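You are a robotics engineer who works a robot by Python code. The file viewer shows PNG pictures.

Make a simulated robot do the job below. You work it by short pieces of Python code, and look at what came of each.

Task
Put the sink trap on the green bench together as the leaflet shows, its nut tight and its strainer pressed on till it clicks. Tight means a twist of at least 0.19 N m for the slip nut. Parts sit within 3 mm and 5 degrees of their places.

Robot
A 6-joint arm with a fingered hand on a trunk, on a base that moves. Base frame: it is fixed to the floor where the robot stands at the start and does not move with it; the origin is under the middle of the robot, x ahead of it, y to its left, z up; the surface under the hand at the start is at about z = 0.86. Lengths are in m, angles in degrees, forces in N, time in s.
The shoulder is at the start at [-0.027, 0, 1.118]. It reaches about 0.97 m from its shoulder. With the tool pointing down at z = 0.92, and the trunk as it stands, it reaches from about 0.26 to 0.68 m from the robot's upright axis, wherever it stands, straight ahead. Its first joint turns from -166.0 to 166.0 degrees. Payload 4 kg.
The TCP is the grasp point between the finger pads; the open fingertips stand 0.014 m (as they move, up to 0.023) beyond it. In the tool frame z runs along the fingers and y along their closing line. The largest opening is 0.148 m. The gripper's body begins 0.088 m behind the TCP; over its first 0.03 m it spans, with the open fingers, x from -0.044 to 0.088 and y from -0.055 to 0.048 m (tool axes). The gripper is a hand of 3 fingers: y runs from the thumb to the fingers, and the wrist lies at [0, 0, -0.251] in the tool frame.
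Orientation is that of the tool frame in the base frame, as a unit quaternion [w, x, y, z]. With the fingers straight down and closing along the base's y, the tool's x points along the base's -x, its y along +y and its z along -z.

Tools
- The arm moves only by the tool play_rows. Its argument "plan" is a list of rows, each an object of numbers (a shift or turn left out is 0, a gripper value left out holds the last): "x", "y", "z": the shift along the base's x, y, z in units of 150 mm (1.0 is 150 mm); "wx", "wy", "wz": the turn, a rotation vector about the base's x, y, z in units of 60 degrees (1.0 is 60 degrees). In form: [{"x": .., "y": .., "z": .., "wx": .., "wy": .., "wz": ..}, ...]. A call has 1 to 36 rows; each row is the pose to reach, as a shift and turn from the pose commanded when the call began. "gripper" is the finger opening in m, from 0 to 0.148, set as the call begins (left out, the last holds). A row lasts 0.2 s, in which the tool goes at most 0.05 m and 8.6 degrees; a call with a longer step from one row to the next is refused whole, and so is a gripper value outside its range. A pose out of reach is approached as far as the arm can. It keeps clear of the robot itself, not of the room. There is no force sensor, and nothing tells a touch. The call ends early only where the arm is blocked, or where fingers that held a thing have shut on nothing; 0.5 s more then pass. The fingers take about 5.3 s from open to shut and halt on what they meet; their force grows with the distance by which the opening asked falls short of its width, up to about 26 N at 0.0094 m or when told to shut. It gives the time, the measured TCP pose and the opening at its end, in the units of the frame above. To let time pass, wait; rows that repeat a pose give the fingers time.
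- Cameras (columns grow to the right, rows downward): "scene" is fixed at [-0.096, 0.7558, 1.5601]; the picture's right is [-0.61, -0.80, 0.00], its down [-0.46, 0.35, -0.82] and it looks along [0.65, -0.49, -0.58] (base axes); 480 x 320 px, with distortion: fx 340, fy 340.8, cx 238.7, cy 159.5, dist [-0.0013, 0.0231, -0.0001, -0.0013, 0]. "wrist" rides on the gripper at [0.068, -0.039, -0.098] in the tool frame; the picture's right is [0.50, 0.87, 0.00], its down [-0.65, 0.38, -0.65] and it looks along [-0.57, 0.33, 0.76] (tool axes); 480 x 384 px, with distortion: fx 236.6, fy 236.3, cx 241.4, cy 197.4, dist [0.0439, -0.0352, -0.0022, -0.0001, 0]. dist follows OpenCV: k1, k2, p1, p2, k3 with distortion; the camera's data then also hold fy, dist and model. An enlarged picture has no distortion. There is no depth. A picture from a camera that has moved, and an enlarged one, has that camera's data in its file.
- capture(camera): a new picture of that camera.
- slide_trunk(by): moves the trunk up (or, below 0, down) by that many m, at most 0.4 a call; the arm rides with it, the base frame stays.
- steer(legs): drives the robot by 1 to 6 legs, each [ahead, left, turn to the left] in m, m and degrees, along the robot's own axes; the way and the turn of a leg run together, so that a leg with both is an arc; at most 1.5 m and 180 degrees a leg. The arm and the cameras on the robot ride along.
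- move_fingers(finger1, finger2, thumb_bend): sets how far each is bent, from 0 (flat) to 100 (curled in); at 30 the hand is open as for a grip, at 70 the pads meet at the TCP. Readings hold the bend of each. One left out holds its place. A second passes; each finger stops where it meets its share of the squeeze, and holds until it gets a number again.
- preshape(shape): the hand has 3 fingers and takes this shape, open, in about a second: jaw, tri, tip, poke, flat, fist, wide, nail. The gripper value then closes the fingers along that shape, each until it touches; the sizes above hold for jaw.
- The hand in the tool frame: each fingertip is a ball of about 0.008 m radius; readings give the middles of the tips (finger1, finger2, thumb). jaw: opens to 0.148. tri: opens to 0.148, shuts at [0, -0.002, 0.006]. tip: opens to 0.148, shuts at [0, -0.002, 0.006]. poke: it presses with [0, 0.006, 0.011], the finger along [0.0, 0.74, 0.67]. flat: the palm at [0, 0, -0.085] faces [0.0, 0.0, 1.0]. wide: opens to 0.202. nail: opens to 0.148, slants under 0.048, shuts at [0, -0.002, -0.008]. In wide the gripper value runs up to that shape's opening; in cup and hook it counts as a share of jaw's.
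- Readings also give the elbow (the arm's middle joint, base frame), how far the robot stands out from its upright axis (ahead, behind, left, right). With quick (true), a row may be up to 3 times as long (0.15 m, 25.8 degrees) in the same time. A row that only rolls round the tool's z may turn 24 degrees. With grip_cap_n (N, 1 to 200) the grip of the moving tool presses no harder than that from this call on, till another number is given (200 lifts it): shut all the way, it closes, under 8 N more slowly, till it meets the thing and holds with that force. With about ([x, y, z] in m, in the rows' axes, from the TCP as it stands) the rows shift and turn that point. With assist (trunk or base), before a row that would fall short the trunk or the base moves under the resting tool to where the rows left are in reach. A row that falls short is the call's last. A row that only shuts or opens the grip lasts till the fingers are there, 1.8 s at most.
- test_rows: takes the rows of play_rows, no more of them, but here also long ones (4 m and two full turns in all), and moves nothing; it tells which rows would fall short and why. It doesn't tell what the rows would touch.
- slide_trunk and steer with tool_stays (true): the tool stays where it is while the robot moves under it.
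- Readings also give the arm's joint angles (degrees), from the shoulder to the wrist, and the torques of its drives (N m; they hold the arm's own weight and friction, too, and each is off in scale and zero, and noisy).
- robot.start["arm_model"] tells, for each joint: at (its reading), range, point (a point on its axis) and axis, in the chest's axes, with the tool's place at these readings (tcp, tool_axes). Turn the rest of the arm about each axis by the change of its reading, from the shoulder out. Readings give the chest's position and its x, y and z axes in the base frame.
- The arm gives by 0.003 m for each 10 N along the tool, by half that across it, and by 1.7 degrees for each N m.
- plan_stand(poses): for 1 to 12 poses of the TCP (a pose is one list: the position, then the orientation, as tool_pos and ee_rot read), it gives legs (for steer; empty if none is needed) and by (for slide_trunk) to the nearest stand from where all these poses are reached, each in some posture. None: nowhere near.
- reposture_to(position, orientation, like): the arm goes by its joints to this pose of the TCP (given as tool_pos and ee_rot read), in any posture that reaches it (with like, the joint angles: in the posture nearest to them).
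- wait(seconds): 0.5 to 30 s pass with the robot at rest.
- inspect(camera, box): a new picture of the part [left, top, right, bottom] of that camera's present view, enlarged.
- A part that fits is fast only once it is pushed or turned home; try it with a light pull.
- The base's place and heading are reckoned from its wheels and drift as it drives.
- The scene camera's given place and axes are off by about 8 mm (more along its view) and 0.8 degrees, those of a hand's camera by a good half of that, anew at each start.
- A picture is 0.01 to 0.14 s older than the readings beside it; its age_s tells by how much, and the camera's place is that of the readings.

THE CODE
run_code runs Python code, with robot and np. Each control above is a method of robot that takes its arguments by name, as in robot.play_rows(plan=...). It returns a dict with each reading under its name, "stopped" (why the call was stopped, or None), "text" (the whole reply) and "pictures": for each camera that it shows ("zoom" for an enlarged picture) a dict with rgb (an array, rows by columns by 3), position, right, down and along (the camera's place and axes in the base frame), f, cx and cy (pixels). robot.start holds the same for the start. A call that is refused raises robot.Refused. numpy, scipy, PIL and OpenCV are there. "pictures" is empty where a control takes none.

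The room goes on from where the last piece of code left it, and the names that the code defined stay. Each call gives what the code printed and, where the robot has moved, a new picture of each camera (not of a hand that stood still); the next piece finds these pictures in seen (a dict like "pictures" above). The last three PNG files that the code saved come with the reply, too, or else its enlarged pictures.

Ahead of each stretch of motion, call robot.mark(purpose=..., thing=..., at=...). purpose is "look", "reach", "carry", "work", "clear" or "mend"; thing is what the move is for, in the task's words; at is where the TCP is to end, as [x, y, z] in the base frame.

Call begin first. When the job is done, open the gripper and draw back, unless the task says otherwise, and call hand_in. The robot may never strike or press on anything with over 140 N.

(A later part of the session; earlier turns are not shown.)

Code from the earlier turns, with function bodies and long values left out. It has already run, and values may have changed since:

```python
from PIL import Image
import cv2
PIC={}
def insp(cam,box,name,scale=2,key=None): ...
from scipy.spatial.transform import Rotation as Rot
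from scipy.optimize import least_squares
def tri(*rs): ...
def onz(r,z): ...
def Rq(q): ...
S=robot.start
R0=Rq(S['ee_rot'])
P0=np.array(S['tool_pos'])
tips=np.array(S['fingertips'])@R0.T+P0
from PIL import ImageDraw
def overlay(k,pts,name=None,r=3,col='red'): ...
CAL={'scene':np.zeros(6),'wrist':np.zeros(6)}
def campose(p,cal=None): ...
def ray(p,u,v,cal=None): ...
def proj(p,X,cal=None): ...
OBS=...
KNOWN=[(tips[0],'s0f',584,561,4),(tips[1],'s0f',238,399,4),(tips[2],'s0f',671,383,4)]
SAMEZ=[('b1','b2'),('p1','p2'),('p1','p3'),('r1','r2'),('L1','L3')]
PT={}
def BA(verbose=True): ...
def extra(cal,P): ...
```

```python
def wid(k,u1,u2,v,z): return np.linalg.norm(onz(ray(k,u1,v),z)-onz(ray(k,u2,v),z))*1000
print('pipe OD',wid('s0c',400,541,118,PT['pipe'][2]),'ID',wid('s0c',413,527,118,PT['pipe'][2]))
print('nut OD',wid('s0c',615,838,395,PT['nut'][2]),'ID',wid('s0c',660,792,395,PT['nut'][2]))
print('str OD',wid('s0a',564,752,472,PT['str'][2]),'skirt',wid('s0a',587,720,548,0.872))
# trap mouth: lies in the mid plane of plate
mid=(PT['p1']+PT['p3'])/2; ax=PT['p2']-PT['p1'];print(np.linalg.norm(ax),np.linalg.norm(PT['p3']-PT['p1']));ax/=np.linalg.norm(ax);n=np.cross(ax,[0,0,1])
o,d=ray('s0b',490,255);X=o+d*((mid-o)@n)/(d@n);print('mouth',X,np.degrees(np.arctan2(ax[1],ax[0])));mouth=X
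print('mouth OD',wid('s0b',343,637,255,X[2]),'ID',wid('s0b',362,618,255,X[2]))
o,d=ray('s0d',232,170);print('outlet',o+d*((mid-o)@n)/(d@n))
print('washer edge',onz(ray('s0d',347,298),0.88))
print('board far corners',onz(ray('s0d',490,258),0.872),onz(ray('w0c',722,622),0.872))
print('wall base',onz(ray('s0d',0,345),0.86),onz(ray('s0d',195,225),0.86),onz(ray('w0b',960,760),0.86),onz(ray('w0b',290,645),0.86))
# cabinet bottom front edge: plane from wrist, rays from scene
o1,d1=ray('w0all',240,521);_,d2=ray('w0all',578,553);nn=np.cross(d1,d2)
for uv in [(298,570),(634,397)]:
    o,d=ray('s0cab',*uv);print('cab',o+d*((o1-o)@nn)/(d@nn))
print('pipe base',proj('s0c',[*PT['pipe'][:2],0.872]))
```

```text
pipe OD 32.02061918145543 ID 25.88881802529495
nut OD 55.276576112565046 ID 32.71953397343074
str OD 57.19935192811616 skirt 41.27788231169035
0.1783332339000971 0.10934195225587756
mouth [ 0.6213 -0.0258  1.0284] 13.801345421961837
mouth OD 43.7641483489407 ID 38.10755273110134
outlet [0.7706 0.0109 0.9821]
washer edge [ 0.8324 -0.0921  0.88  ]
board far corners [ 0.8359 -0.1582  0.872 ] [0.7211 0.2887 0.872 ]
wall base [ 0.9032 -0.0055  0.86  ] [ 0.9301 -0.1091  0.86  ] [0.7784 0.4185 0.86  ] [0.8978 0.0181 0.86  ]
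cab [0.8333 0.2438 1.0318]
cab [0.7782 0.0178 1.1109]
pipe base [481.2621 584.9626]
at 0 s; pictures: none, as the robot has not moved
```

```python
X,e_=tri(ray('w0all',240,521),ray('s0cab',634,397));print(X,e_)
zc=X[2];c_far=X
c_near=onz(ray('s0cab',298,570),zc);c_back=onz(ray('s0cab',211,539),zc)
print(c_near,c_back,onz(ray('w0all',578,553),zc),onz(ray('w0all',450,541),zc))
wd=(c_near-c_far);wd/=np.linalg.norm(wd);wn=np.cross(wd,[0,0,1]);print(wd,wn,np.degrees(np.arctan2(wn[1],wn[0])))
for k in ['pipe','nut','str','L1']: print(k,(c_far-PT[k])@wn,(PT[k]-c_far)@wd)
print('mouth',(c_far-mouth)@wn,(mouth-c_far)@wd)
w_=np.array([0.82,-0.11,0.88]);print('washer',(c_far-w_)@wn,(w_-c_far)@wd)
print('wall',(c_far-c_back)@wn, (c_far-onz(ray('s0d',195,225),0.86))@wn)
insp('wrist',[90,190,300,350],'w0cab')
insp('scene',[230,0,380,120],'s0hand')
insp('scene',[330,150,480,320],'s0body')
```

```text
[0.7015 0.08   1.1452] [np.float64(4.3), np.float64(4.3)]
[0.6328 0.3524 1.1452] [0.689  0.3699 1.1452] [0.6007 0.3181 1.1452] [0.6372 0.224  1.1452]
[-0.2445  0.9696  0.    ] [ 0.9696  0.2445 -0.    ] 14.154990238267729
pipe -0.0037653774756067266 0.13211231114143626
nut 0.016917480773384643 0.06184806439182605
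str 0.11648643771682947 0.09279946788607027
L1 -0.023503867260163926 0.2864528489733556
mouth 0.10365616980149545 -0.08294888539338345
washer -0.06844358038615854 -0.21323852602193788
wall -0.05873270999266954 -0.17547291909516907
at 0 s; pictures: w0cab.png, s0hand.png, s0body.png
```

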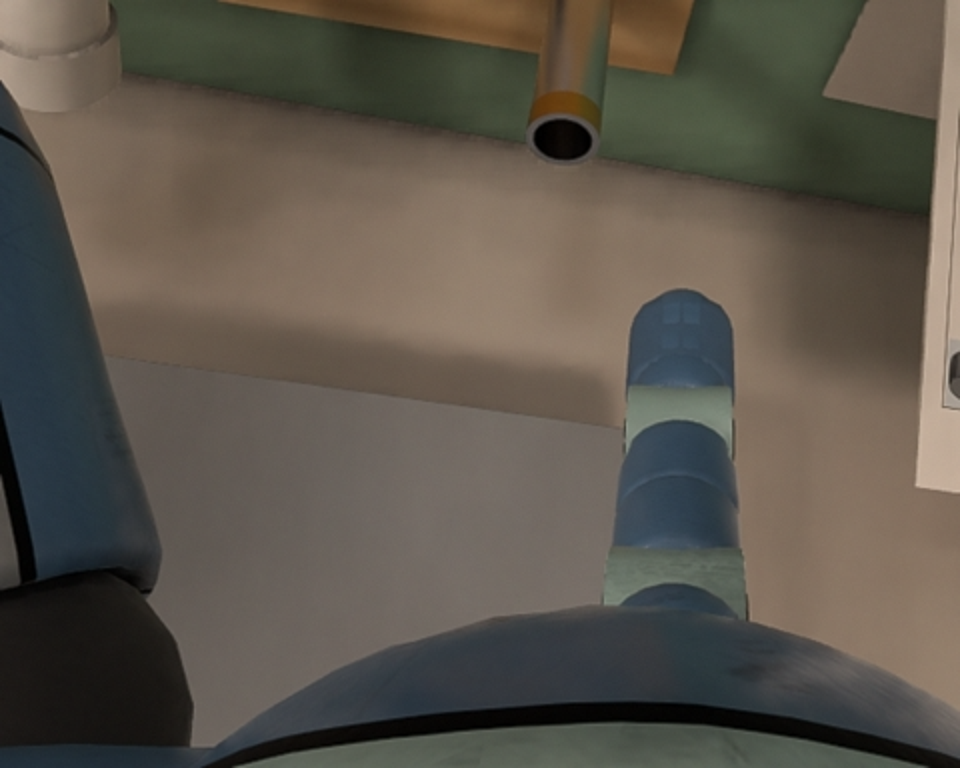

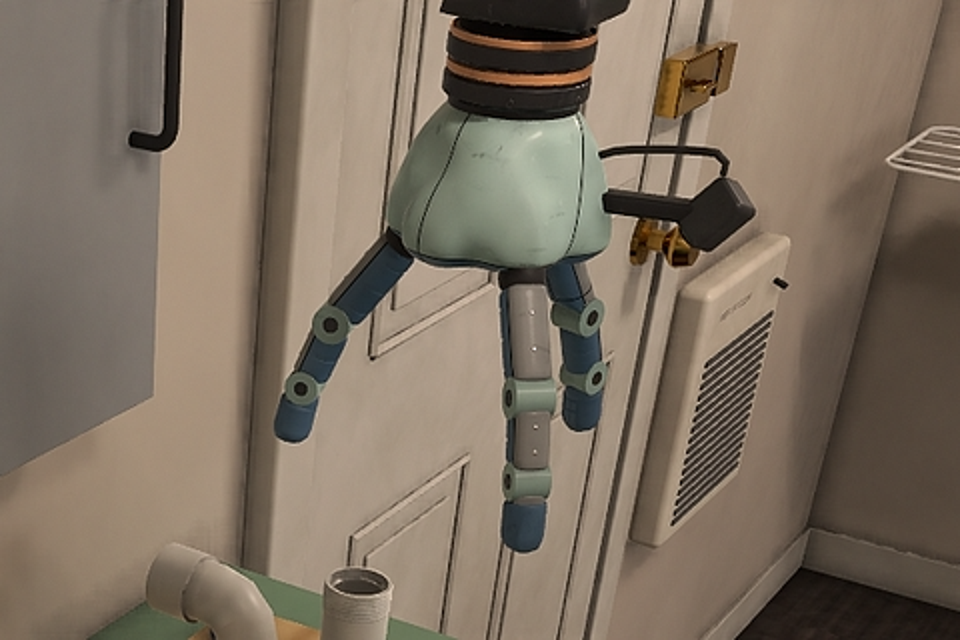

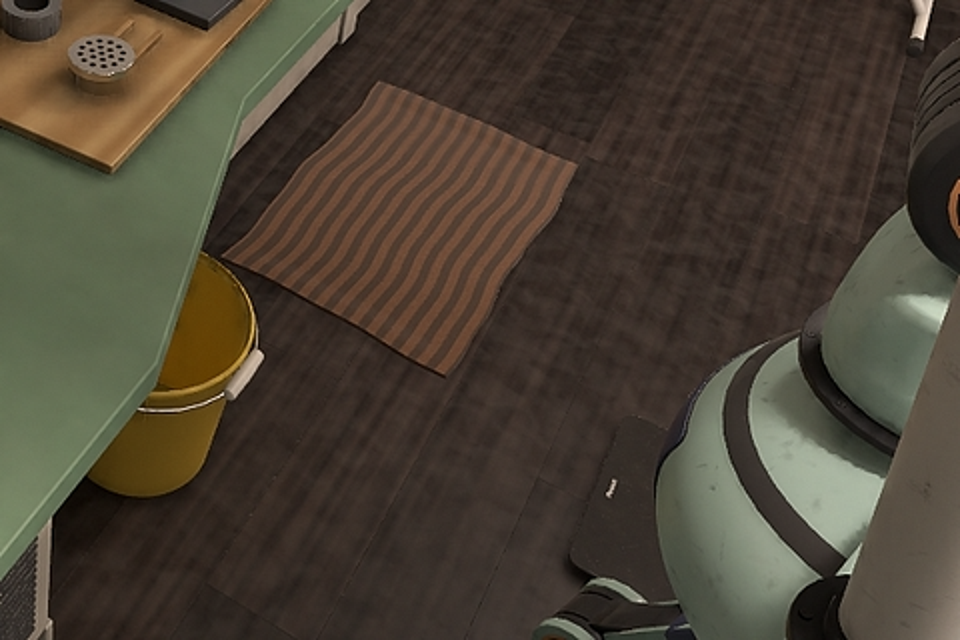

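```python
o1,d1=ray('w0cab',105,354);_,d2=ray('w0cab',622,429);nn=np.cross(d1,d2)
cc=[]
for uv in [(298,570),(634,397)]:
    o,d=ray('s0cab',*uv);cc.append(o+d*((o1-o)@nn)/(d@nn))
print(cc);c_near,c_far=cc
c_back=onz(ray('s0cab',211,539),c_near[2])
for k in ['pipe','nut','str','L1']: print(k,(c_far-PT[k])@wn,(PT[k]-c_far)@wd)
print('mouth',(c_far-mouth)@wn,(mouth-c_far)@wd)
print('washer',(c_far-w_)@wn,(w_-c_far)@wd)
print('wall',(c_far-c_back)@wn, 'bench back',(c_far-onz(ray('s0d',195,225),0.86))@wn)
o,d=ray('s0cab',613,139);h=o+d*((c_far-o)@wn)/(d@wn);print('handle root',h, onz(ray('s0cab',655,147),h[2]))
print('bench front',[onz(ray('s0all',*uv),0.86) for uv in [(667,262),(583,354),(530,510),(430,640),(528,215)]])
print('bucket',onz(ray('s0body',150,497),0),'mat',[onz(ray('s0body',*uv),0) for uv in [(222,257),(380,82),(578,163),(445,376)]])
q0=[0,0,1,0]
for P in [[0.673,0.209,0.985],[0.621,-0.026,1.16],[0.82,-0.11,0.885],[0.67,0.136,0.89]]:
    print(P,robot.plan_stand(poses=[P+q0])['text'])
print(robot.plan_stand(poses=[P+q0 for P in [[0.673,0.209,0.985],[0.621,-0.026,1.16],[0.82,-0.11,0.885],[0.67,0.136,0.89],[0.566,0.14,0.9]]])['text'])
```

```text
[array([0.7508, 0.2885, 1.0785]), array([ 0.8477, -0.0402,  1.0754])]
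pipe 0.10859335542660459 0.2844395774677202
nut 0.12927621367559594 0.21417533071810996
str 0.2288451706190408 0.24512673421235417
L1 0.08885486564204739 0.43878011529963945
mouth 0.21601490270370674 0.06937838093290045
washer 0.043915152516052755 -0.06091125969565396
wall -0.05469184392857327 bench back -0.06311418619295775
handle root [ 0.8403 -0.0107  1.2551] [ 0.8103 -0.0204  1.2551]
bench front [array([ 0.5878, -0.3036,  0.86  ]), array([0.4808, 0.0478, 0.86  ]), array([0.2979, 0.3316, 0.86  ]), array([0.2364, 0.5301, 0.86  ]), array([ 0.9099, -0.2178,  0.86  ])]
bucket [ 0.6452 -0.0683  0.    ] mat [array([ 0.9144, -0.4791, -0.    ]), array([ 1.0678, -1.0791,  0.    ]), array([ 0.6828, -1.1778,  0.    ]), array([ 0.5245, -0.5703,  0.    ])]
[0.673, 0.209, 0.985] legs: [[0.15, 0.075, 0.0]]
by: 0.0
[0.621, -0.026, 1.16] legs: [[0.15, 0.0, 0.0]]
by: 0.0
[0.82, -0.11, 0.885] legs: [[0.3, 0.0, 0.0]]
by: 0.0
[0.67, 0.136, 0.89] legs: [[0.15, 0.0, 0.0]]
by: 0.0
legs: [[0.3, 0.0, 0.0]]
by: 0.0
at 0 s; pictures: scene, wrist
```

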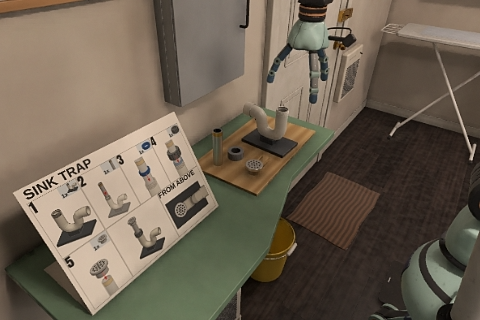

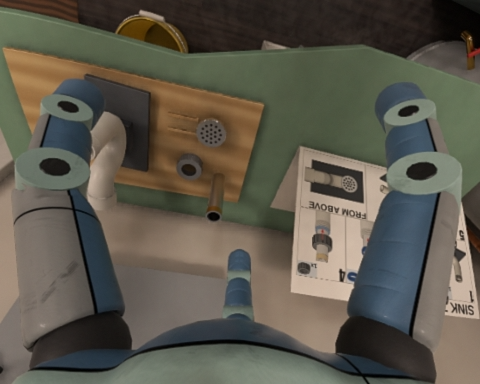

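```python
insp('wrist',[100,0,320,90],'w0floor')
insp('scene',[200,200,330,320],'s0floor')
insp('wrist',[360,0,480,110],'w0floor2')
for z in [0,0.2,0.4]:
    print(z,'white',onz(ray('w0all',525,97),z),onz(ray('w0all',598,105),z),'bucket',onz(ray('w0all',312,45),z),'right',onz(ray('w0all',880,92),z))
print(tri(ray('w0all',313,48),ray('s0body',245,375)))
for y in [0.35,0.3,0.2]:
    print([ (lambda o,d:o+d*(y-o[1])/d[1])(*ray('s0body',*uv)) for uv in [(958,280),(842,620)]])
print('base',[onz(ray('s0body',*uv),z) for uv in [(628,417),(570,555),(525,635)] for z in (0.1,0.25)])
```

```text
0 white [0.4702 0.2623 0.    ] [0.3924 0.4291 0.    ] bucket [ 0.6354 -0.2247  0.    ] right [0.0235 1.0064 0.    ]
0.2 white [0.4526 0.2364 0.2   ] [0.3864 0.3782 0.2   ] bucket [ 0.593  -0.1775  0.2   ] right [0.0729 0.8688 0.2   ]
0.4 white [0.4349 0.2105 0.4   ] [0.3804 0.3273 0.4   ] bucket [ 0.5505 -0.1302  0.4   ] right [0.1223 0.7313 0.4   ]
(array([ 0.5897, -0.1648,  0.2378]), [np.float64(1.4), np.float64(1.4)])
[array([-0.0536,  0.35  ,  1.272 ]), array([-0.0771,  0.35  ,  1.1152])]
[array([-0.0487,  0.3   ,  1.2362]), array([-0.0751,  0.3   ,  1.0596])]
[array([-0.0389,  0.2   ,  1.1645]), array([-0.0713,  0.2   ,  0.9482])]
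base [array([ 0.2827, -0.6296,  0.1   ]), array([ 0.2441, -0.4879,  0.25  ]), array([ 0.2112, -0.3772,  0.1   ]), array([ 0.1799, -0.2615,  0.25  ]), array([ 0.1842, -0.2415,  0.1   ]), array([ 0.1557, -0.1398,  0.25  ])]
at 0 s; pictures: w0floor.png, s0floor.png, w0floor2.png
```

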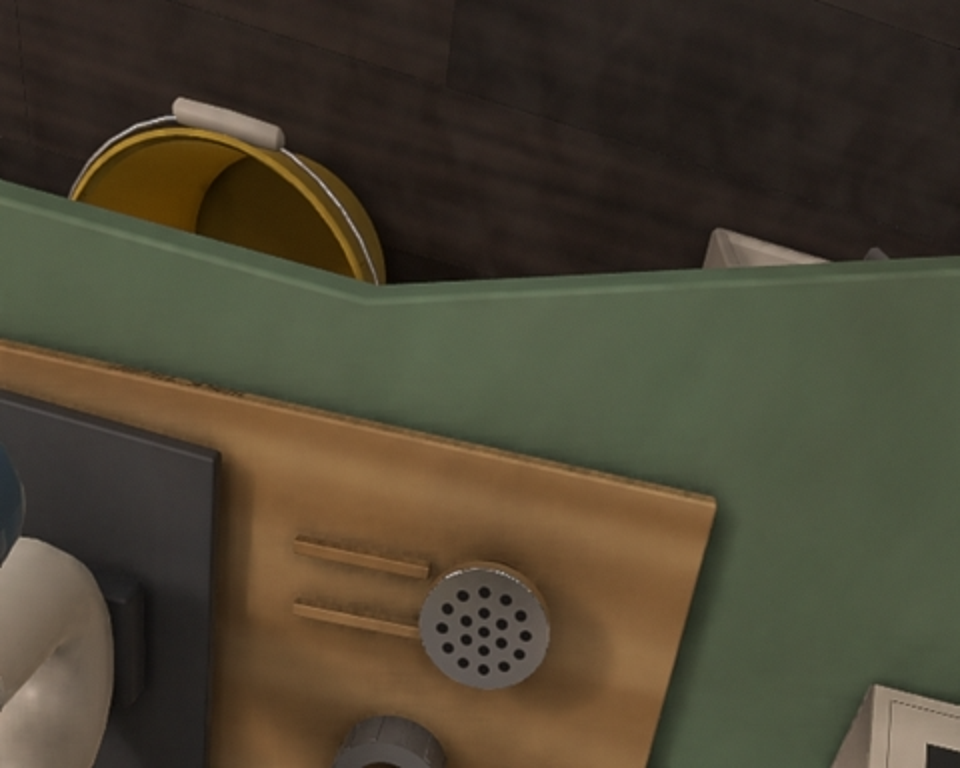

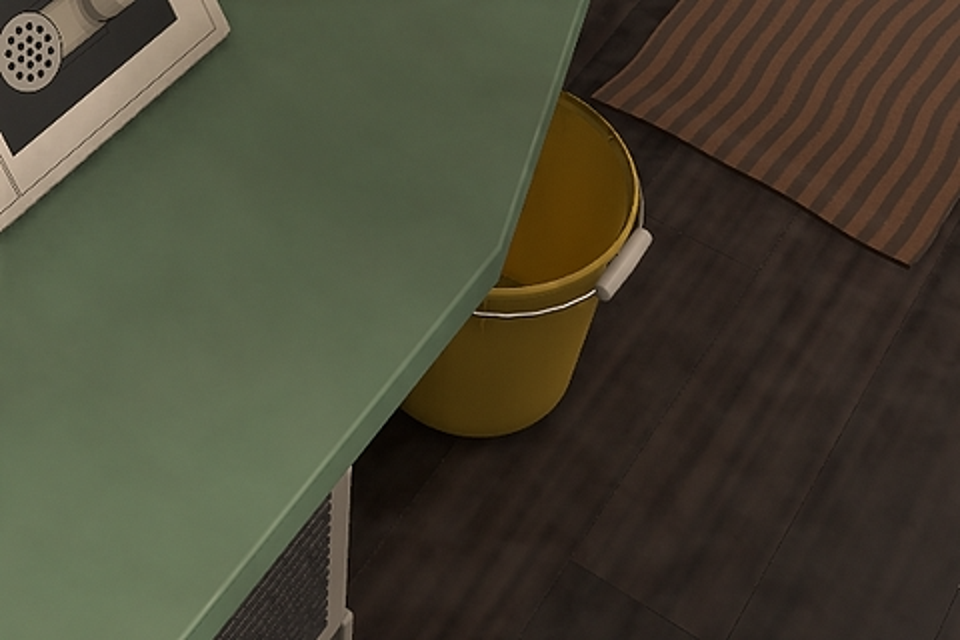

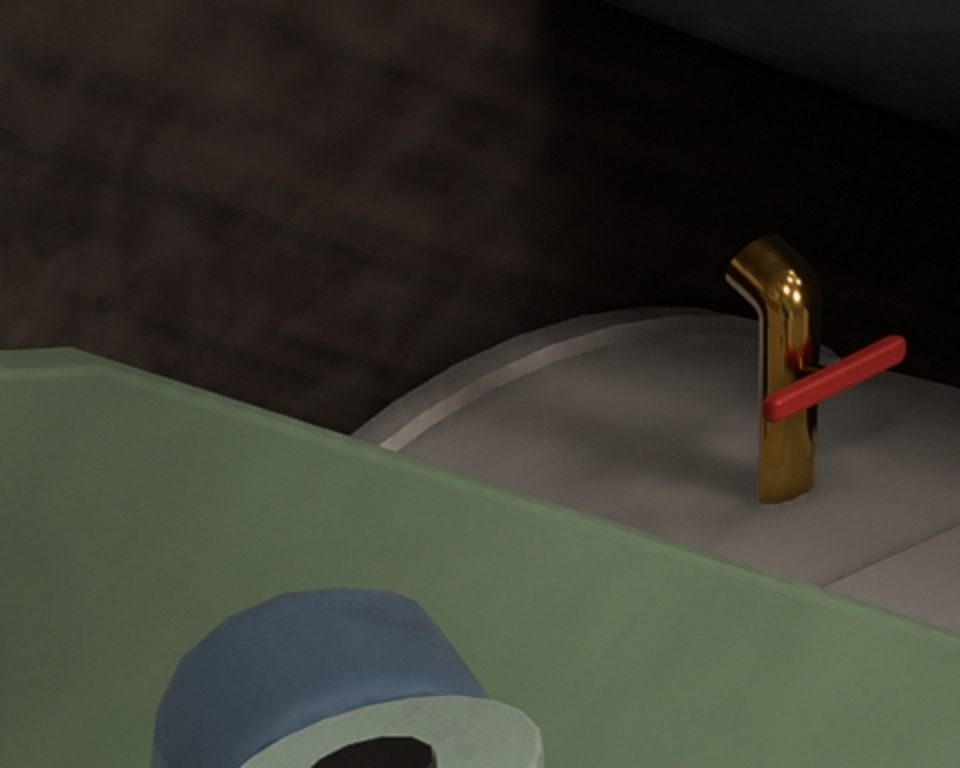

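```python
robot.mark(purpose='reach',thing='tailpipe',at=[0.62,0.02,1.228])
r=robot.steer(legs=[[0.20,-0.11,0]])
print(r['text']);LAST=r
```

```text
clock: 2.1
tool_pos: [0.619, 0.0178, 1.2283]
ee_rot: [0.0, 0.002, 1.0, 0.001]
grip_width: 0.1479
shape: jaw
bend: [30.0, 30.0, 30.0]
fingertips: [[0.0713, 0.0408, 0.0057], [-0.0706, 0.0408, 0.0056], [-0.0006, -0.0825, 0.0059]]
joint angles: [-18.5, 4.8, 0.0, 83.2, -2.6, 84.3, -71.5]
joint torques: [0.08, -11.8, -0.43, -7.78, 0.06, -0.03, -0.01]
elbow: [0.2882, -0.089, 1.4757]
trunk travel left (down, up): [-0.268, 0.049]
robot x, y, heading: [0.1921, -0.1107, -0.0]
stands out: [0.503, 0.283, 0.35, 0.26]
chest position: [0.1408, -0.1118, 1.1212]
chest axes: [[0.9902, -0.0034, -0.1397], [0.0035, 1.0, 0.0002], [0.1397, -0.0007, 0.9902]]
at 2 s; pictures: scene, wrist
```

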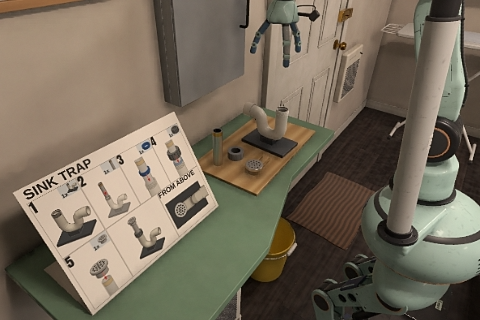

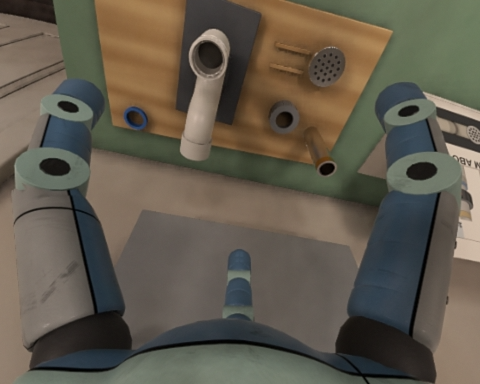

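```python
insp('wrist',[170,20,250,90],'w1m')
insp('wrist',[105,95,165,143],'w1w')
insp('wrist',[255,35,375,185],'w1p')
```

```text
at 2 s; pictures: w1m.png, w1w.png, w1p.png
```

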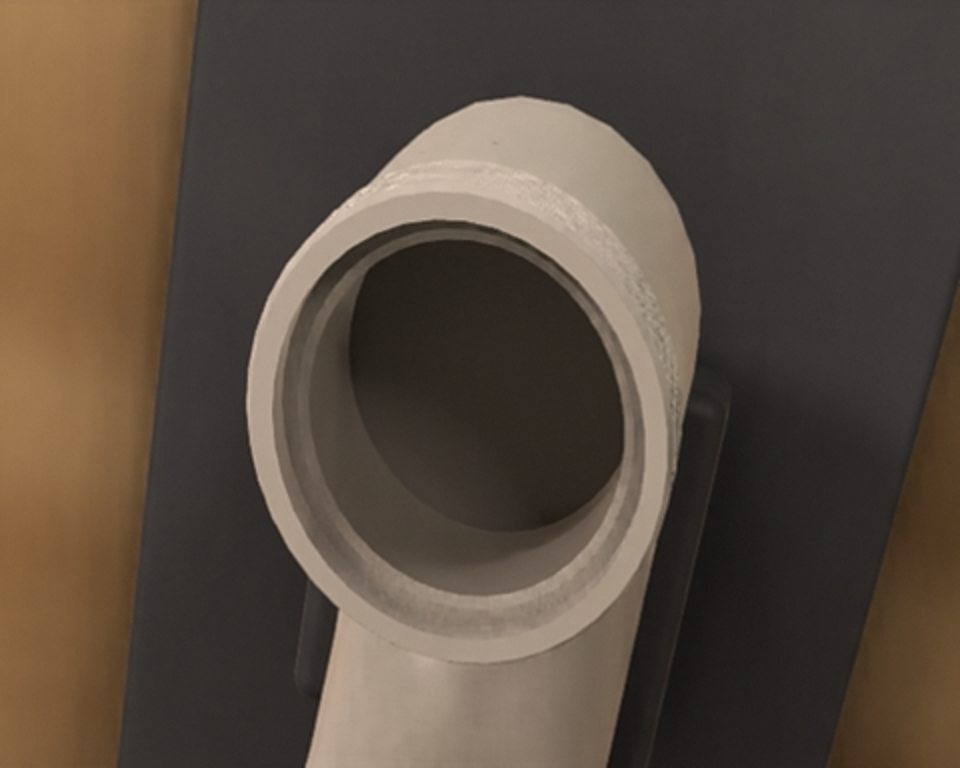

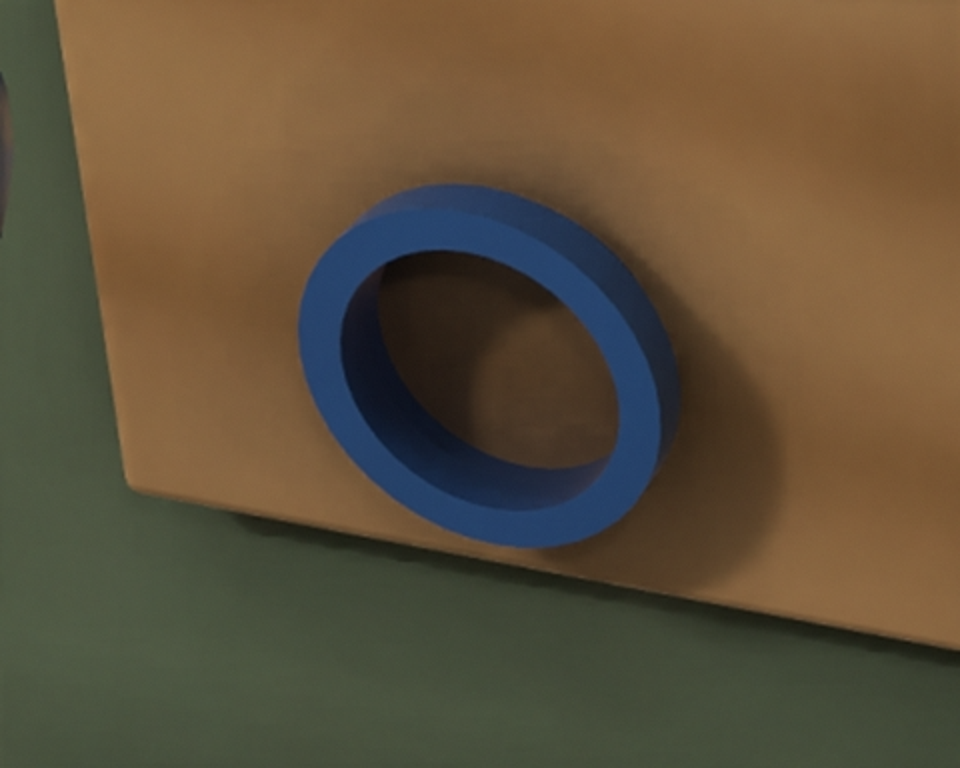

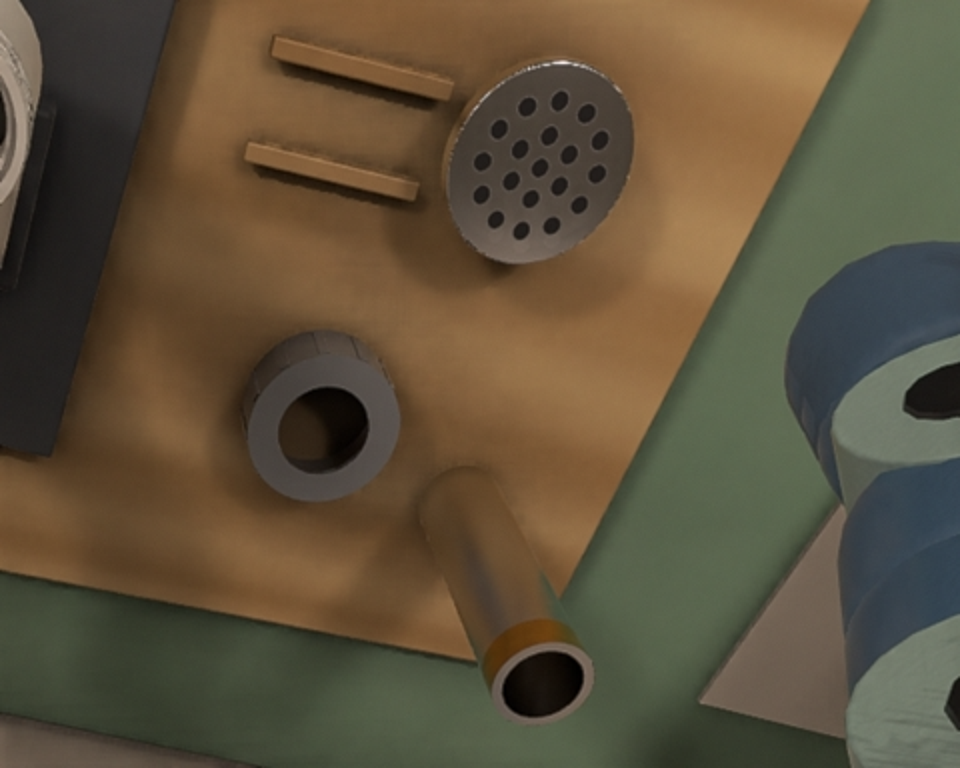

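```python
insp('scene',[235,0,335,75],'s1f')
insp('wrist',[0,0,480,384],'w1all')
insp('wrist',[160,0,310,130],'w1pl')
def tipsof(r): return np.array(r['fingertips'])@Rq(r['ee_rot']).T+np.array(r['tool_pos'])
tips1=tipsof(LAST);print(proj('s1f',tips1))
```

```text
[[485.9971 550.7812]
 [204.8802 436.3862]
 [587.7022 425.7554]]
at 2 s; pictures: s1f.png, w1all.png, w1pl.png
```

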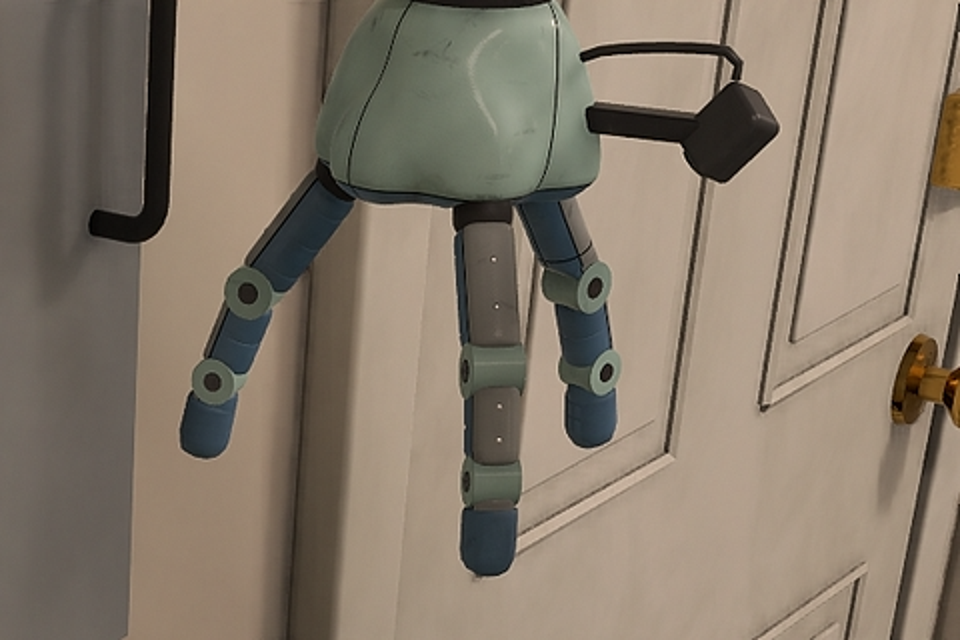

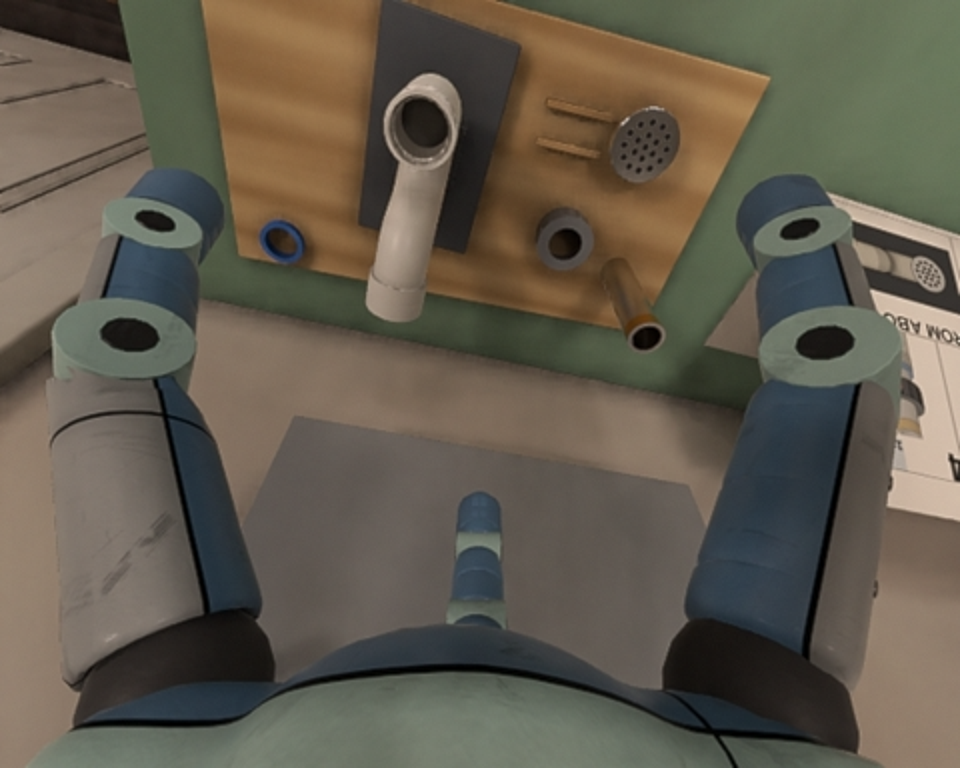

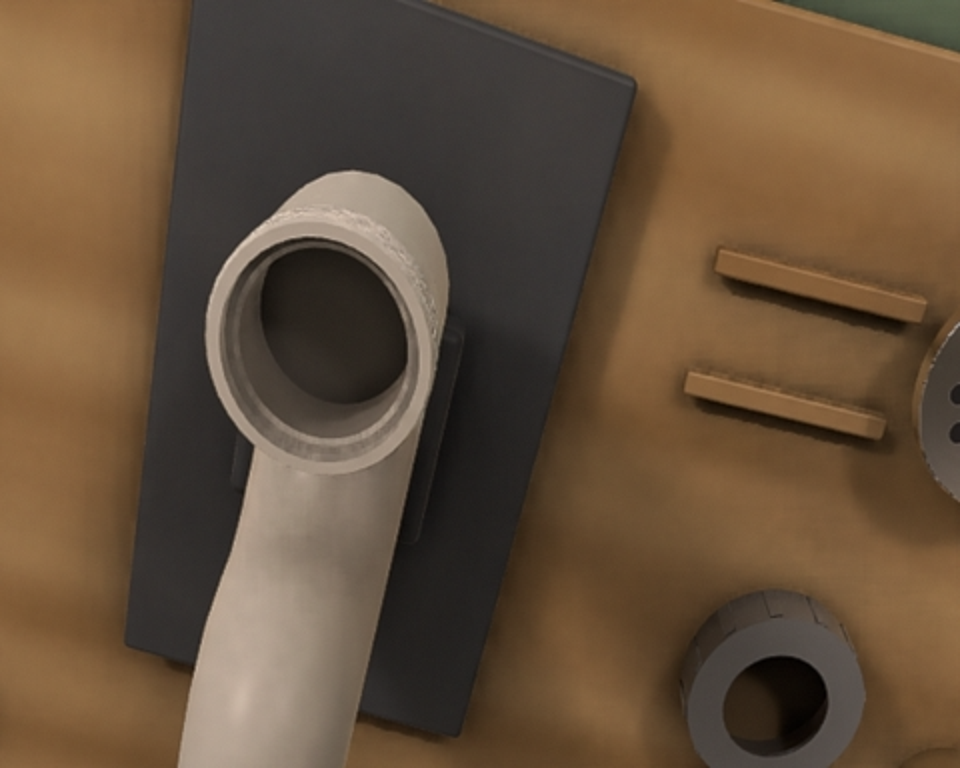

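```python
from scipy.ndimage import map_coordinates,gaussian_filter
def basis(nv):
    nv=np.asarray(nv,float);nv=nv/np.linalg.norm(nv);e1=np.cross([0,1,0],nv);e1/=np.linalg.norm(e1);return e1,np.cross(nv,e1),nv
def circ(C,r,th,nv=(0,0,1)):
    e1,e2,_=basis(nv);return np.asarray(C)+r*(np.outer(np.cos(th),e1)+np.outer(np.sin(th),e2))
def rays(p,uv,cal=None):
    if isinstance(p,str): p=PIC[p]
    s=p['scale'];o,M=campose(p,cal);uv=(np.asarray(uv,float)+0.5)/s-0.5
    d=np.c_[(uv[:,0]-p['cx'])/p['f'],(uv[:,1]-p['cy'])/p['f'],np.ones(len(uv))]@M.T
    return o,d/np.linalg.norm(d,axis=1)[:,None]
def fit2d(Q):
    A=np.c_[2*Q,np.ones(len(Q))];s=np.linalg.lstsq(A,(Q**2).sum(1),rcond=None)[0];x0=[s[0],s[1],np.sqrt(s[2]+s[0]**2+s[1]**2)]
    so=least_squares(lambda x:np.hypot(*(Q-x[:2]).T)-x[2],x0,loss='cauchy',f_scale=1e-4,x_scale=1e-3);return so.x,so.fun
EDG={}
def fitc(k,pts,z,name=None,win=(5,3),keep=None,nv=(0,0,1),P0=None):
    """pts: 3+ rough pixels on the rim; z: assumed height"""
    p=PIC[k];s=p['scale'];img=np.stack([gaussian_filter(p['rgb'][...,i].astype(float),0.7) for i in range(3)])
    e1,e2,nv=basis(nv);P0=np.array([0,0,z]) if P0 is None else np.asarray(P0)
    def back(uv):
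        o,d=rays(p,uv);X=o+d*(((P0-o)@nv)/(d@nv))[:,None]-P0;return np.c_[X@e1,X@e2]
    x,_=fit2d(back(pts))
    for w in win:
        th=np.linspace(0,2*np.pi,180,endpoint=False);C=P0+x[0]*e1+x[1]*e2
        uv=proj(p,circ(C,x[2],th,nv));t=np.roll(uv,-1,0)-np.roll(uv,1,0);t/=np.linalg.norm(t,axis=1)[:,None];nr=np.c_[t[:,1],-t[:,0]]
        ss=np.arange(-w-1,w+1.01,0.25);G=(uv[:,None]+nr[:,None]*ss[None,:,None]+0.5)/s-0.5
        I=np.stack([map_coordinates(img[i],[G[...,1],G[...,0]],order=3,mode='nearest') for i in range(3)])
        g=np.linalg.norm(I[:,:,8:]-I[:,:,:-8],axis=0);sc=ss[4:-4];j=g.argmax(1);gm=g.max(1)
        E=uv+nr*sc[j][:,None];H,W=p['rgb'].shape[:2]
        ok=(j>0)&(j<len(sc)-1)&(gm>5)&(E[:,0]>4)&(E[:,1]>4)&(E[:,0]<W*s-4)&(E[:,1]<H*s-4)
        if keep: ok&=keep(E[:,0],E[:,1])
        E=E[ok];x,f=fit2d(back(E))
    C=P0+x[0]*e1+x[1]*e2;good=abs(f)<max(3*np.median(abs(f)),5e-5)
    EDG[(k,name)]=dict(E=E[good],C=C,r=x[2],nv=nv)
    print(k,name,C,'D %.2f'%(2000*x[2]),'n',good.sum(),'rms %.3f'%(1000*f[good].std()))
    return C,x[2]
def show(k,extra=()):
    p=PIC[k];s=p['scale'];im=Image.fromarray(p['rgb']);im=im.resize((im.width*s,im.height*s),Image.BICUBIC);d=ImageDraw.Draw(im)
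    for (kk,n),e in EDG.items():
        if kk==k:
            for u,v in e['E']: d.point([u,v],fill='red')
    for X in extra:
        for u,v in proj(p,np.atleast_2d(X)): d.ellipse([u-1,v-1,u+1,v+1],fill='yellow')
    im.save(k+'_o.png')
zm,zp,zn,zw=1.028,1.003,0.9,0.884
fitc('w1m',[(273,400),(440,220),(647,450),(480,637)],zm,'mouth.i')
fitc('w1m',[(248,400),(440,191),(668,450),(490,663)],zm,'mouth.o',keep=lambda u,v:(u<335)&(v>230))
fitc('s0b',[(362,248),(480,197),(618,262),(500,312)],zm,'mouth.i')
fitc('w1p',[(502,690),(550,652),(584,676),(535,718)],zp,'pipe.i')
fitc('w0c',[(524,712),(566,683),(608,712),(566,741)],zp,'pipe.i')
fitc('s0c',[(413,118),(470,89),(527,117),(470,146)],zp,'pipe.i')
fitc('w1p',[(278,432),(328,387),(369,425),(320,473)],zn,'nut.i')
fitc('w0c',[(359,410),(405,374),(455,416),(410,452)],zn,'nut.i')
fitc('s0c',[(660,396),(726,358),(792,395),(726,431)],zn,'nut.i',win=(3,2))
fitc('w1w',[(341,350),(440,250),(619,415),(520,511)],zw,'wash.i')
fitc('w1w',[(299,335),(430,209),(661,420),(530,548)],zw,'wash.o',keep=lambda u,v:v>u*0.7+20)
show('w1m');show('s0b');show('s0c')
```

```text
w1m mouth.i [ 0.6219 -0.0274  1.028 ] D 37.58 n 160 rms 0.024
w1m mouth.o [ 0.6215 -0.0274  1.028 ] D 43.12 n 50 rms 0.025
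s0b mouth.i [ 0.6223 -0.0268  1.028 ] D 37.65 n 165 rms 0.089
w1p pipe.i [0.6735 0.2085 1.003 ] D 25.40 n 95 rms 0.001
w0c pipe.i [0.6741 0.2094 1.003 ] D 25.36 n 107 rms 0.004
s0c pipe.i [0.6742 0.2085 1.003 ] D 25.68 n 180 rms 0.062
w1p nut.i [0.6701 0.1348 0.9   ] D 32.55 n 108 rms 0.004
w0c nut.i [0.6702 0.1359 0.9   ] D 32.67 n 97 rms 0.004
s0c nut.i [0.67   0.1361 0.9   ] D 32.88 n 176 rms 0.067
w1w wash.i [ 0.8199 -0.1099  0.884 ] D 32.72 n 175 rms 0.031
w1w wash.o [ 0.8199 -0.1098  0.884 ] D 42.51 n 99 rms 0.026
at 2 s; pictures: w1m_o.png, s0b_o.png, s0c_o.png
```

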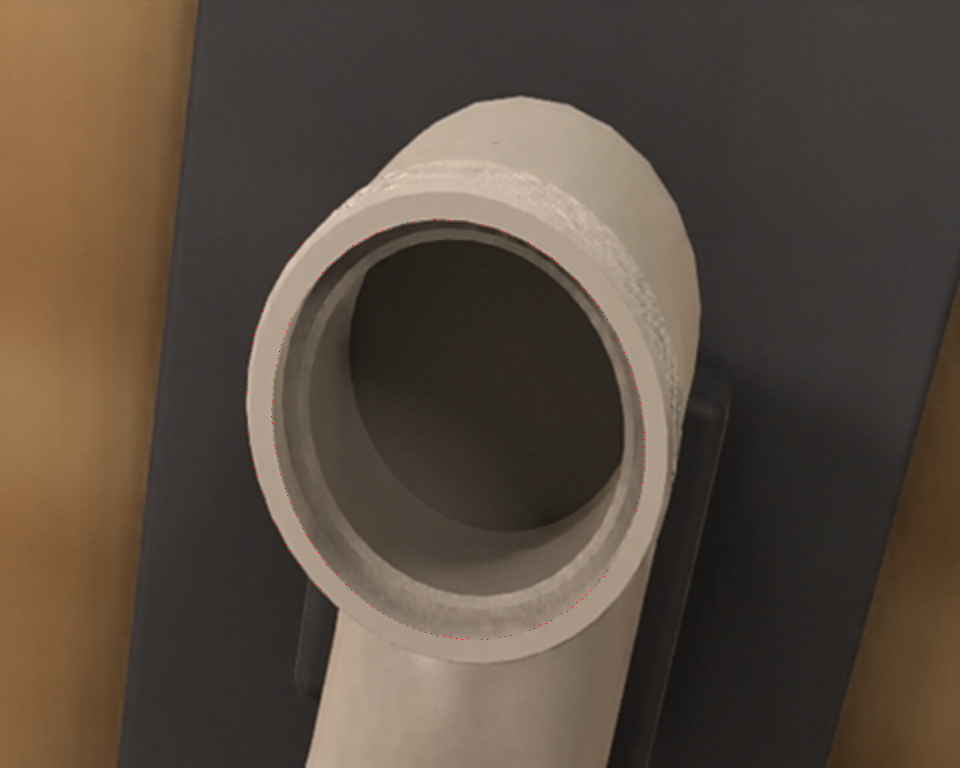

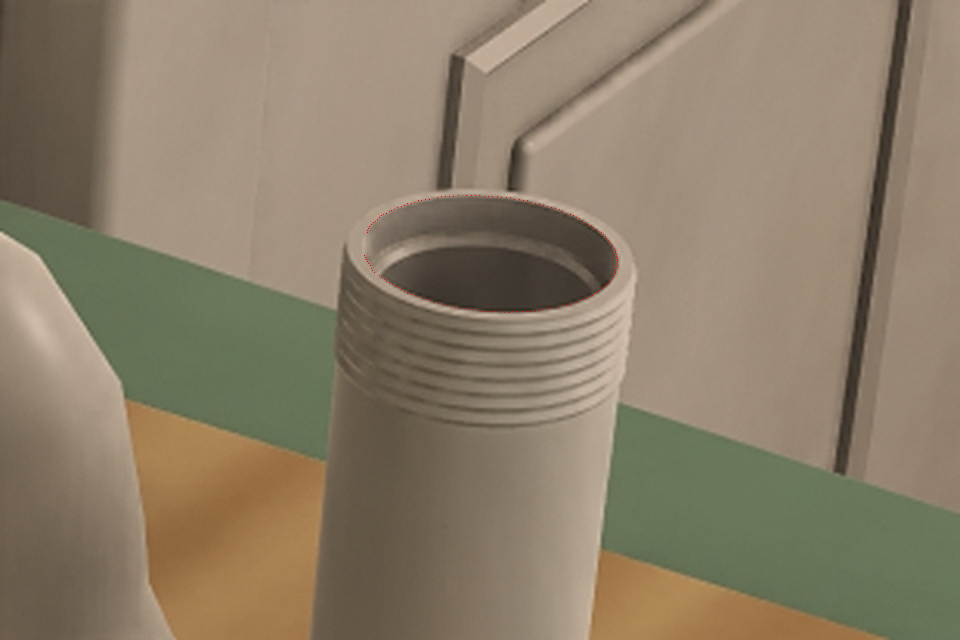

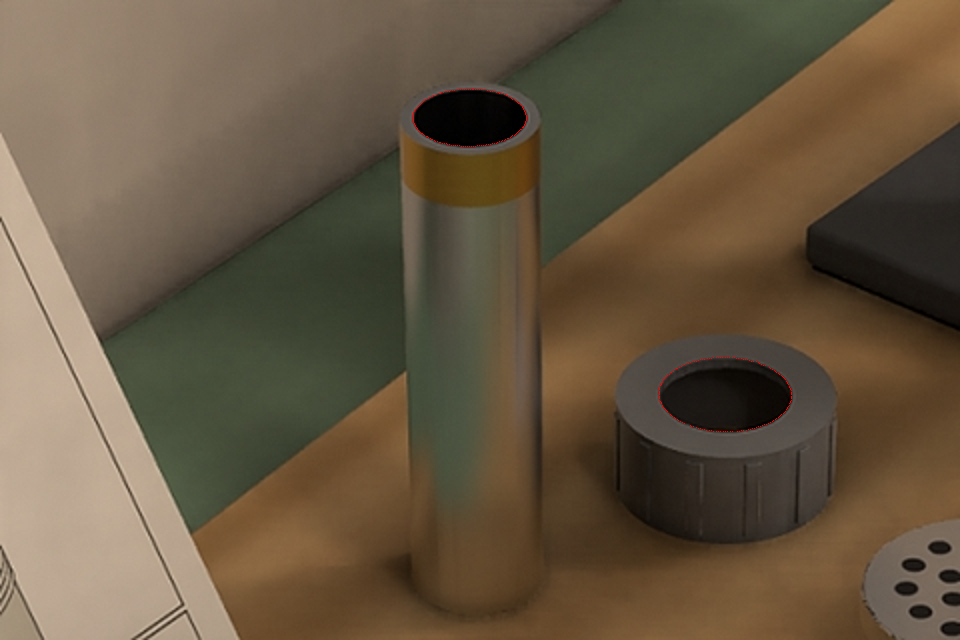

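```python
import re
def viewof(k):
    m=re.match(r'w(\d+)',k);return 'v'+m.group(1) if m else None
for k in PIC: PIC[k]['view']=viewof(k)
_insp=insp
def insp(cam,box,name,scale=2):
    p=_insp(cam,box,name,scale);p['view']=viewof(name);p['tool_pos']=np.array(LAST['tool_pos']);p['ee_rot']=LAST['ee_rot'];return p
def campose(p,cal=None):
    cal=cal or CAL
    c=cal[p['cam']]
    if 'M' not in p:
        M=np.stack([p['right'],p['down'],p['along']],1);U,_,Vt=np.linalg.svd(M);p['M']=U@Vt
    M=p['M'];o=np.array(p['position'])+M@c[:3];M=M@cv2.Rodrigues(np.array(c[3:]))[0]
    v=p.get('view')
    if v in cal: o=o+cal[v][:3];M=cv2.Rodrigues(np.array(cal[v][3:]))[0]@M
    return o,M
OBS=[o for o in OBS if o[0] not in('pipe','nut')]
OBS+=[('str','w1p',540,167.5),('r1','w1pl',714,271),('r2','w1pl',684,391),('p1','w1pl',637,83),('p2','w1pl',460,737),('b1','w1all',771,77),
('b3','w1w',128,488,4),('c1','w1all',295,416),('c1','s0cab',634,397),('c2','w1all',688,485),('c2','s0cab',300,570,3)]
OBS=[o if o[0] not in('p1','p2','p3','r1','r2') else o[:4]+(3,) for o in OBS]
RAD=[]
def addc(k,name,pt=None,sig=0.7,rs=0.004):
    e=EDG[(k,name)];pt=pt or name.split('.')[0];u,v=proj(k,e['C']);OBS.append((pt,k,u,v,sig))
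    RAD.append((name,pt,k,e['r']/np.linalg.norm(e['C']-campose(PIC[k])[0]),rs))
for k,n in EDG:
    if n.endswith('.i') and n!='wash.i': addc(k,n,rs=0.003 if k[0]=='w' else 0.01)
KNOWN=[(tips[0],'s0f',584,561,8),(tips[1],'s0f',238,399,8),(tips[2],'s0f',671,383,8),(tips1[0],'s1f',488,552,3),(tips1[1],'s1f',204,437,3),(tips1[2],'s1f',590,425,3)]
SAMEZ.append(('c1','c2'))
VS={'v0':[.003,.003,.0005,.001,.001,.004]}
RR={}
def BA(verbose=True,only=None):
    names=sorted({o[0] for o in OBS})
    names=[n for n in names if len({PIC[o[1]]['view'] for o in OBS if o[0]==n})>=2]
    X0=[tri(*[ray(o[1],o[2],o[3]) for o in OBS if o[0]==n])[0] for n in names]
    ob=[o for o in OBS if o[0] in names]
    views=sorted({PIC[o[1]]['view'] for o in ob}-{None});keys=['scene','wrist']+views;nc=6*len(keys)
    def unpack(x): return dict(zip(keys,x[:nc].reshape(-1,6))),dict(zip(names,x[nc:].reshape(-1,3)))
    def res(x):
        cal,P=unpack(x);r=[]
        for o in ob: r+=list((proj(o[1],P[o[0]],cal)-o[2:4])/(o[4] if len(o)>4 else 1.5))
        for X,k,u,v,s in KNOWN: r+=list((proj(k,X,cal)-[u,v])/s)
        for a_,b_ in SAMEZ:
            if a_ in P and b_ in P: r.append((P[a_][2]-P[b_][2])/0.0005)
        g={}
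        for n,pt,k,an,rs in RAD:
            if pt in P: g.setdefault(n,[]).append((an*np.linalg.norm(P[pt]-campose(PIC[k],cal)[0]),rs))
        for n,l in g.items():
            l=np.array(l);m=np.average(l[:,0],weights=l[:,1]**-2);r+=list((l[:,0]/m-1)/l[:,1]);RR[n]=l[:,0]*2000
        r+=list(x[:6]/[.008,.008,.012,.014,.014,.014])+list(x[6:12]/[.004,.004,.006,.008,.008,.008])
        for v in views: r+=list(cal[v]/VS.get(v,[.0003]*3+[.001]*3))
        r+=extra(cal,P)
        return np.array(r)
    sol=least_squares(res,np.r_[np.ravel([CAL.get(k,np.zeros(6)) for k in keys]),np.ravel(X0)],x_scale=0.001,loss='soft_l1',f_scale=2)
    cal,P=unpack(sol.x);CAL.update(cal);PT.update(P)
    C=np.linalg.inv(sol.jac.T@sol.jac);sd=np.sqrt(np.diag(C))
    if verbose:
        print('cost',sol.cost,len(sol.fun)-len(sol.x))
        for i,k in enumerate(cal): print(k,(cal[k][:3]*1000).round(2),np.degrees(cal[k][3:]).round(2),'sd',(sd[6*i:6*i+3]*1000).round(2),np.degrees(sd[6*i+3:6*i+6]).round(2))
        for i,n in enumerate(names):
            if only is None or n in only: print(n,P[n],(sd[nc+3*i:nc+3+3*i]*1000).round(1),[tuple((proj(o[1],P[n])-o[2:4]).round(1).tolist()) for o in ob if o[0]==n])
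        print([(proj(k,X)-[u,v]).round(1).tolist() for X,k,u,v,s in KNOWN]);print(RR)
BA()
# bore depth
m=PT['mouth']
for pts in [[(349,350),(420,487),(530,532),(620,470)],[(311,400),(370,540),(490,596),(600,520),(624,430)]]:
    so=least_squares(lambda x:[np.linalg.norm(onz(ray('w1m',*uv),x[0])[:2]-m[:2])-x[1] for uv in pts],[1.0,0.016],x_scale=1e-3);print(so.x,so.fun)
```

```text
cost 10.933464802337586 58
scene [ 5.12 -1.77 10.83] [-0.22  1.69 -0.08] sd [4.47 2.97 6.31] [0.17 0.24 0.23]
wrist [-0.97  5.33 -5.92] [-0.05 -0.31 -0.48] sd [3.85 1.2  1.76] [0.24 0.22 0.23]
v0 [ 0.1  -0.94 -0.02] [-0.   -0.    0.05] sd [1.53 1.43 0.47] [0.06 0.06 0.13]
v1 [0.01 0.01 0.03] [-0. -0. -0.] sd [0.3  0.3  0.29] [0.06 0.06 0.06]
L1 [0.655  0.3634 1.1261] [4.  3.1 2.9] [(0.5, -0.0), (0.2, 0.6)]
L2 [0.5121 0.3243 0.8655] [3.7 3.4 4.5] [(-0.3, -0.3), (0.0, -0.3)]
L3 [0.5467 0.767  1.1262] [4.6 4.8 2.9] [(0.0, 0.4), (-0.3, -0.1)]
b1 [0.4761 0.206  0.8718] [3.1 3.  3.6] [(0.5, 0.1), (0.4, 0.2), (-0.7, 0.1)]
b2 [ 0.6202 -0.2271  0.8718] [3.7 4.8 3.6] [(0.1, -0.2), (0.0, 0.0)]
c1 [ 0.8331 -0.0281  1.083 ] [4.3 3.6 2.6] [(0.1, 0.1), (0.2, -0.2)]
c2 [0.7412 0.2926 1.0831] [4.  3.1 2.6] [(-0.1, 0.1), (0.1, 1.0)]
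mouth [ 0.6226 -0.0268  1.028 ] [3.  3.2 2.4] [(0.0, 0.0), (0.1, 0.0)]
nut [0.6708 0.1356 0.8995] [3.4 2.9 3.3] [(0.0, 0.4), (0.0, -0.0), (0.2, 0.1)]
p1 [0.5621 0.0144 0.8854] [3.1 3.3 3.6] [(0.4, 1.8), (-2.2, 0.6), (0.9, 0.2)]
p2 [0.7349 0.0576 0.8854] [3.9 3.3 3.6] [(0.2, 0.7), (-0.1, -0.2), (-0.1, 0.3)]
p3 [ 0.5898 -0.0912  0.8854] [3.3 3.9 3.6] [(0.1, -0.9), (0.2, -0.1)]
pipe [0.674  0.2089 1.0034] [3.4 2.7 2.7] [(0.0, -0.0), (-0.0, -0.2), (-0.1, -0.1)]
r1 [0.5851 0.0543 0.8801] [3.2 3.2 3.5] [(-2.8, 0.2), (-0.9, 2.9), (0.1, -4.3)]
r2 [0.6136 0.0637 0.8801] [3.3 3.1 3.5] [(-2.1, 0.1), (0.2, 1.9), (-0.8, -3.4)]
str [0.5664 0.1412 0.904 ] [3.1 2.9 3.2] [(-0.4, -0.4), (0.2, -0.7), (-0.1, 0.1)]
[[1.5, -0.7], [3.5, 1.1], [0.2, -1.0], [-0.9, -1.1], [1.6, -0.6], [-1.5, 0.8]]
{'mouth.i': array([37.6693, 37.648 ]), 'pipe.i': array([25.3891, 25.3167, 25.6596]), 'nut.i': array([32.624 , 32.7052, 32.9015])}
[0.9867 0.0173] [-0.0001 -0.0005  0.0007 -0.0001]
[1.0202 0.0162] [-0.     -0.0003  0.0004 -0.0001  0.    ]
at 2 s; pictures: none, as the robot has not moved
```

```python
insp('wrist',[5,75,125,195],'w1th')
insp('wrist',[355,75,475,195],'w1f1')
insp('wrist',[200,240,280,325],'w1f2')
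```

```text
at 2 s; pictures: w1th.png, w1f1.png, w1f2.png
```

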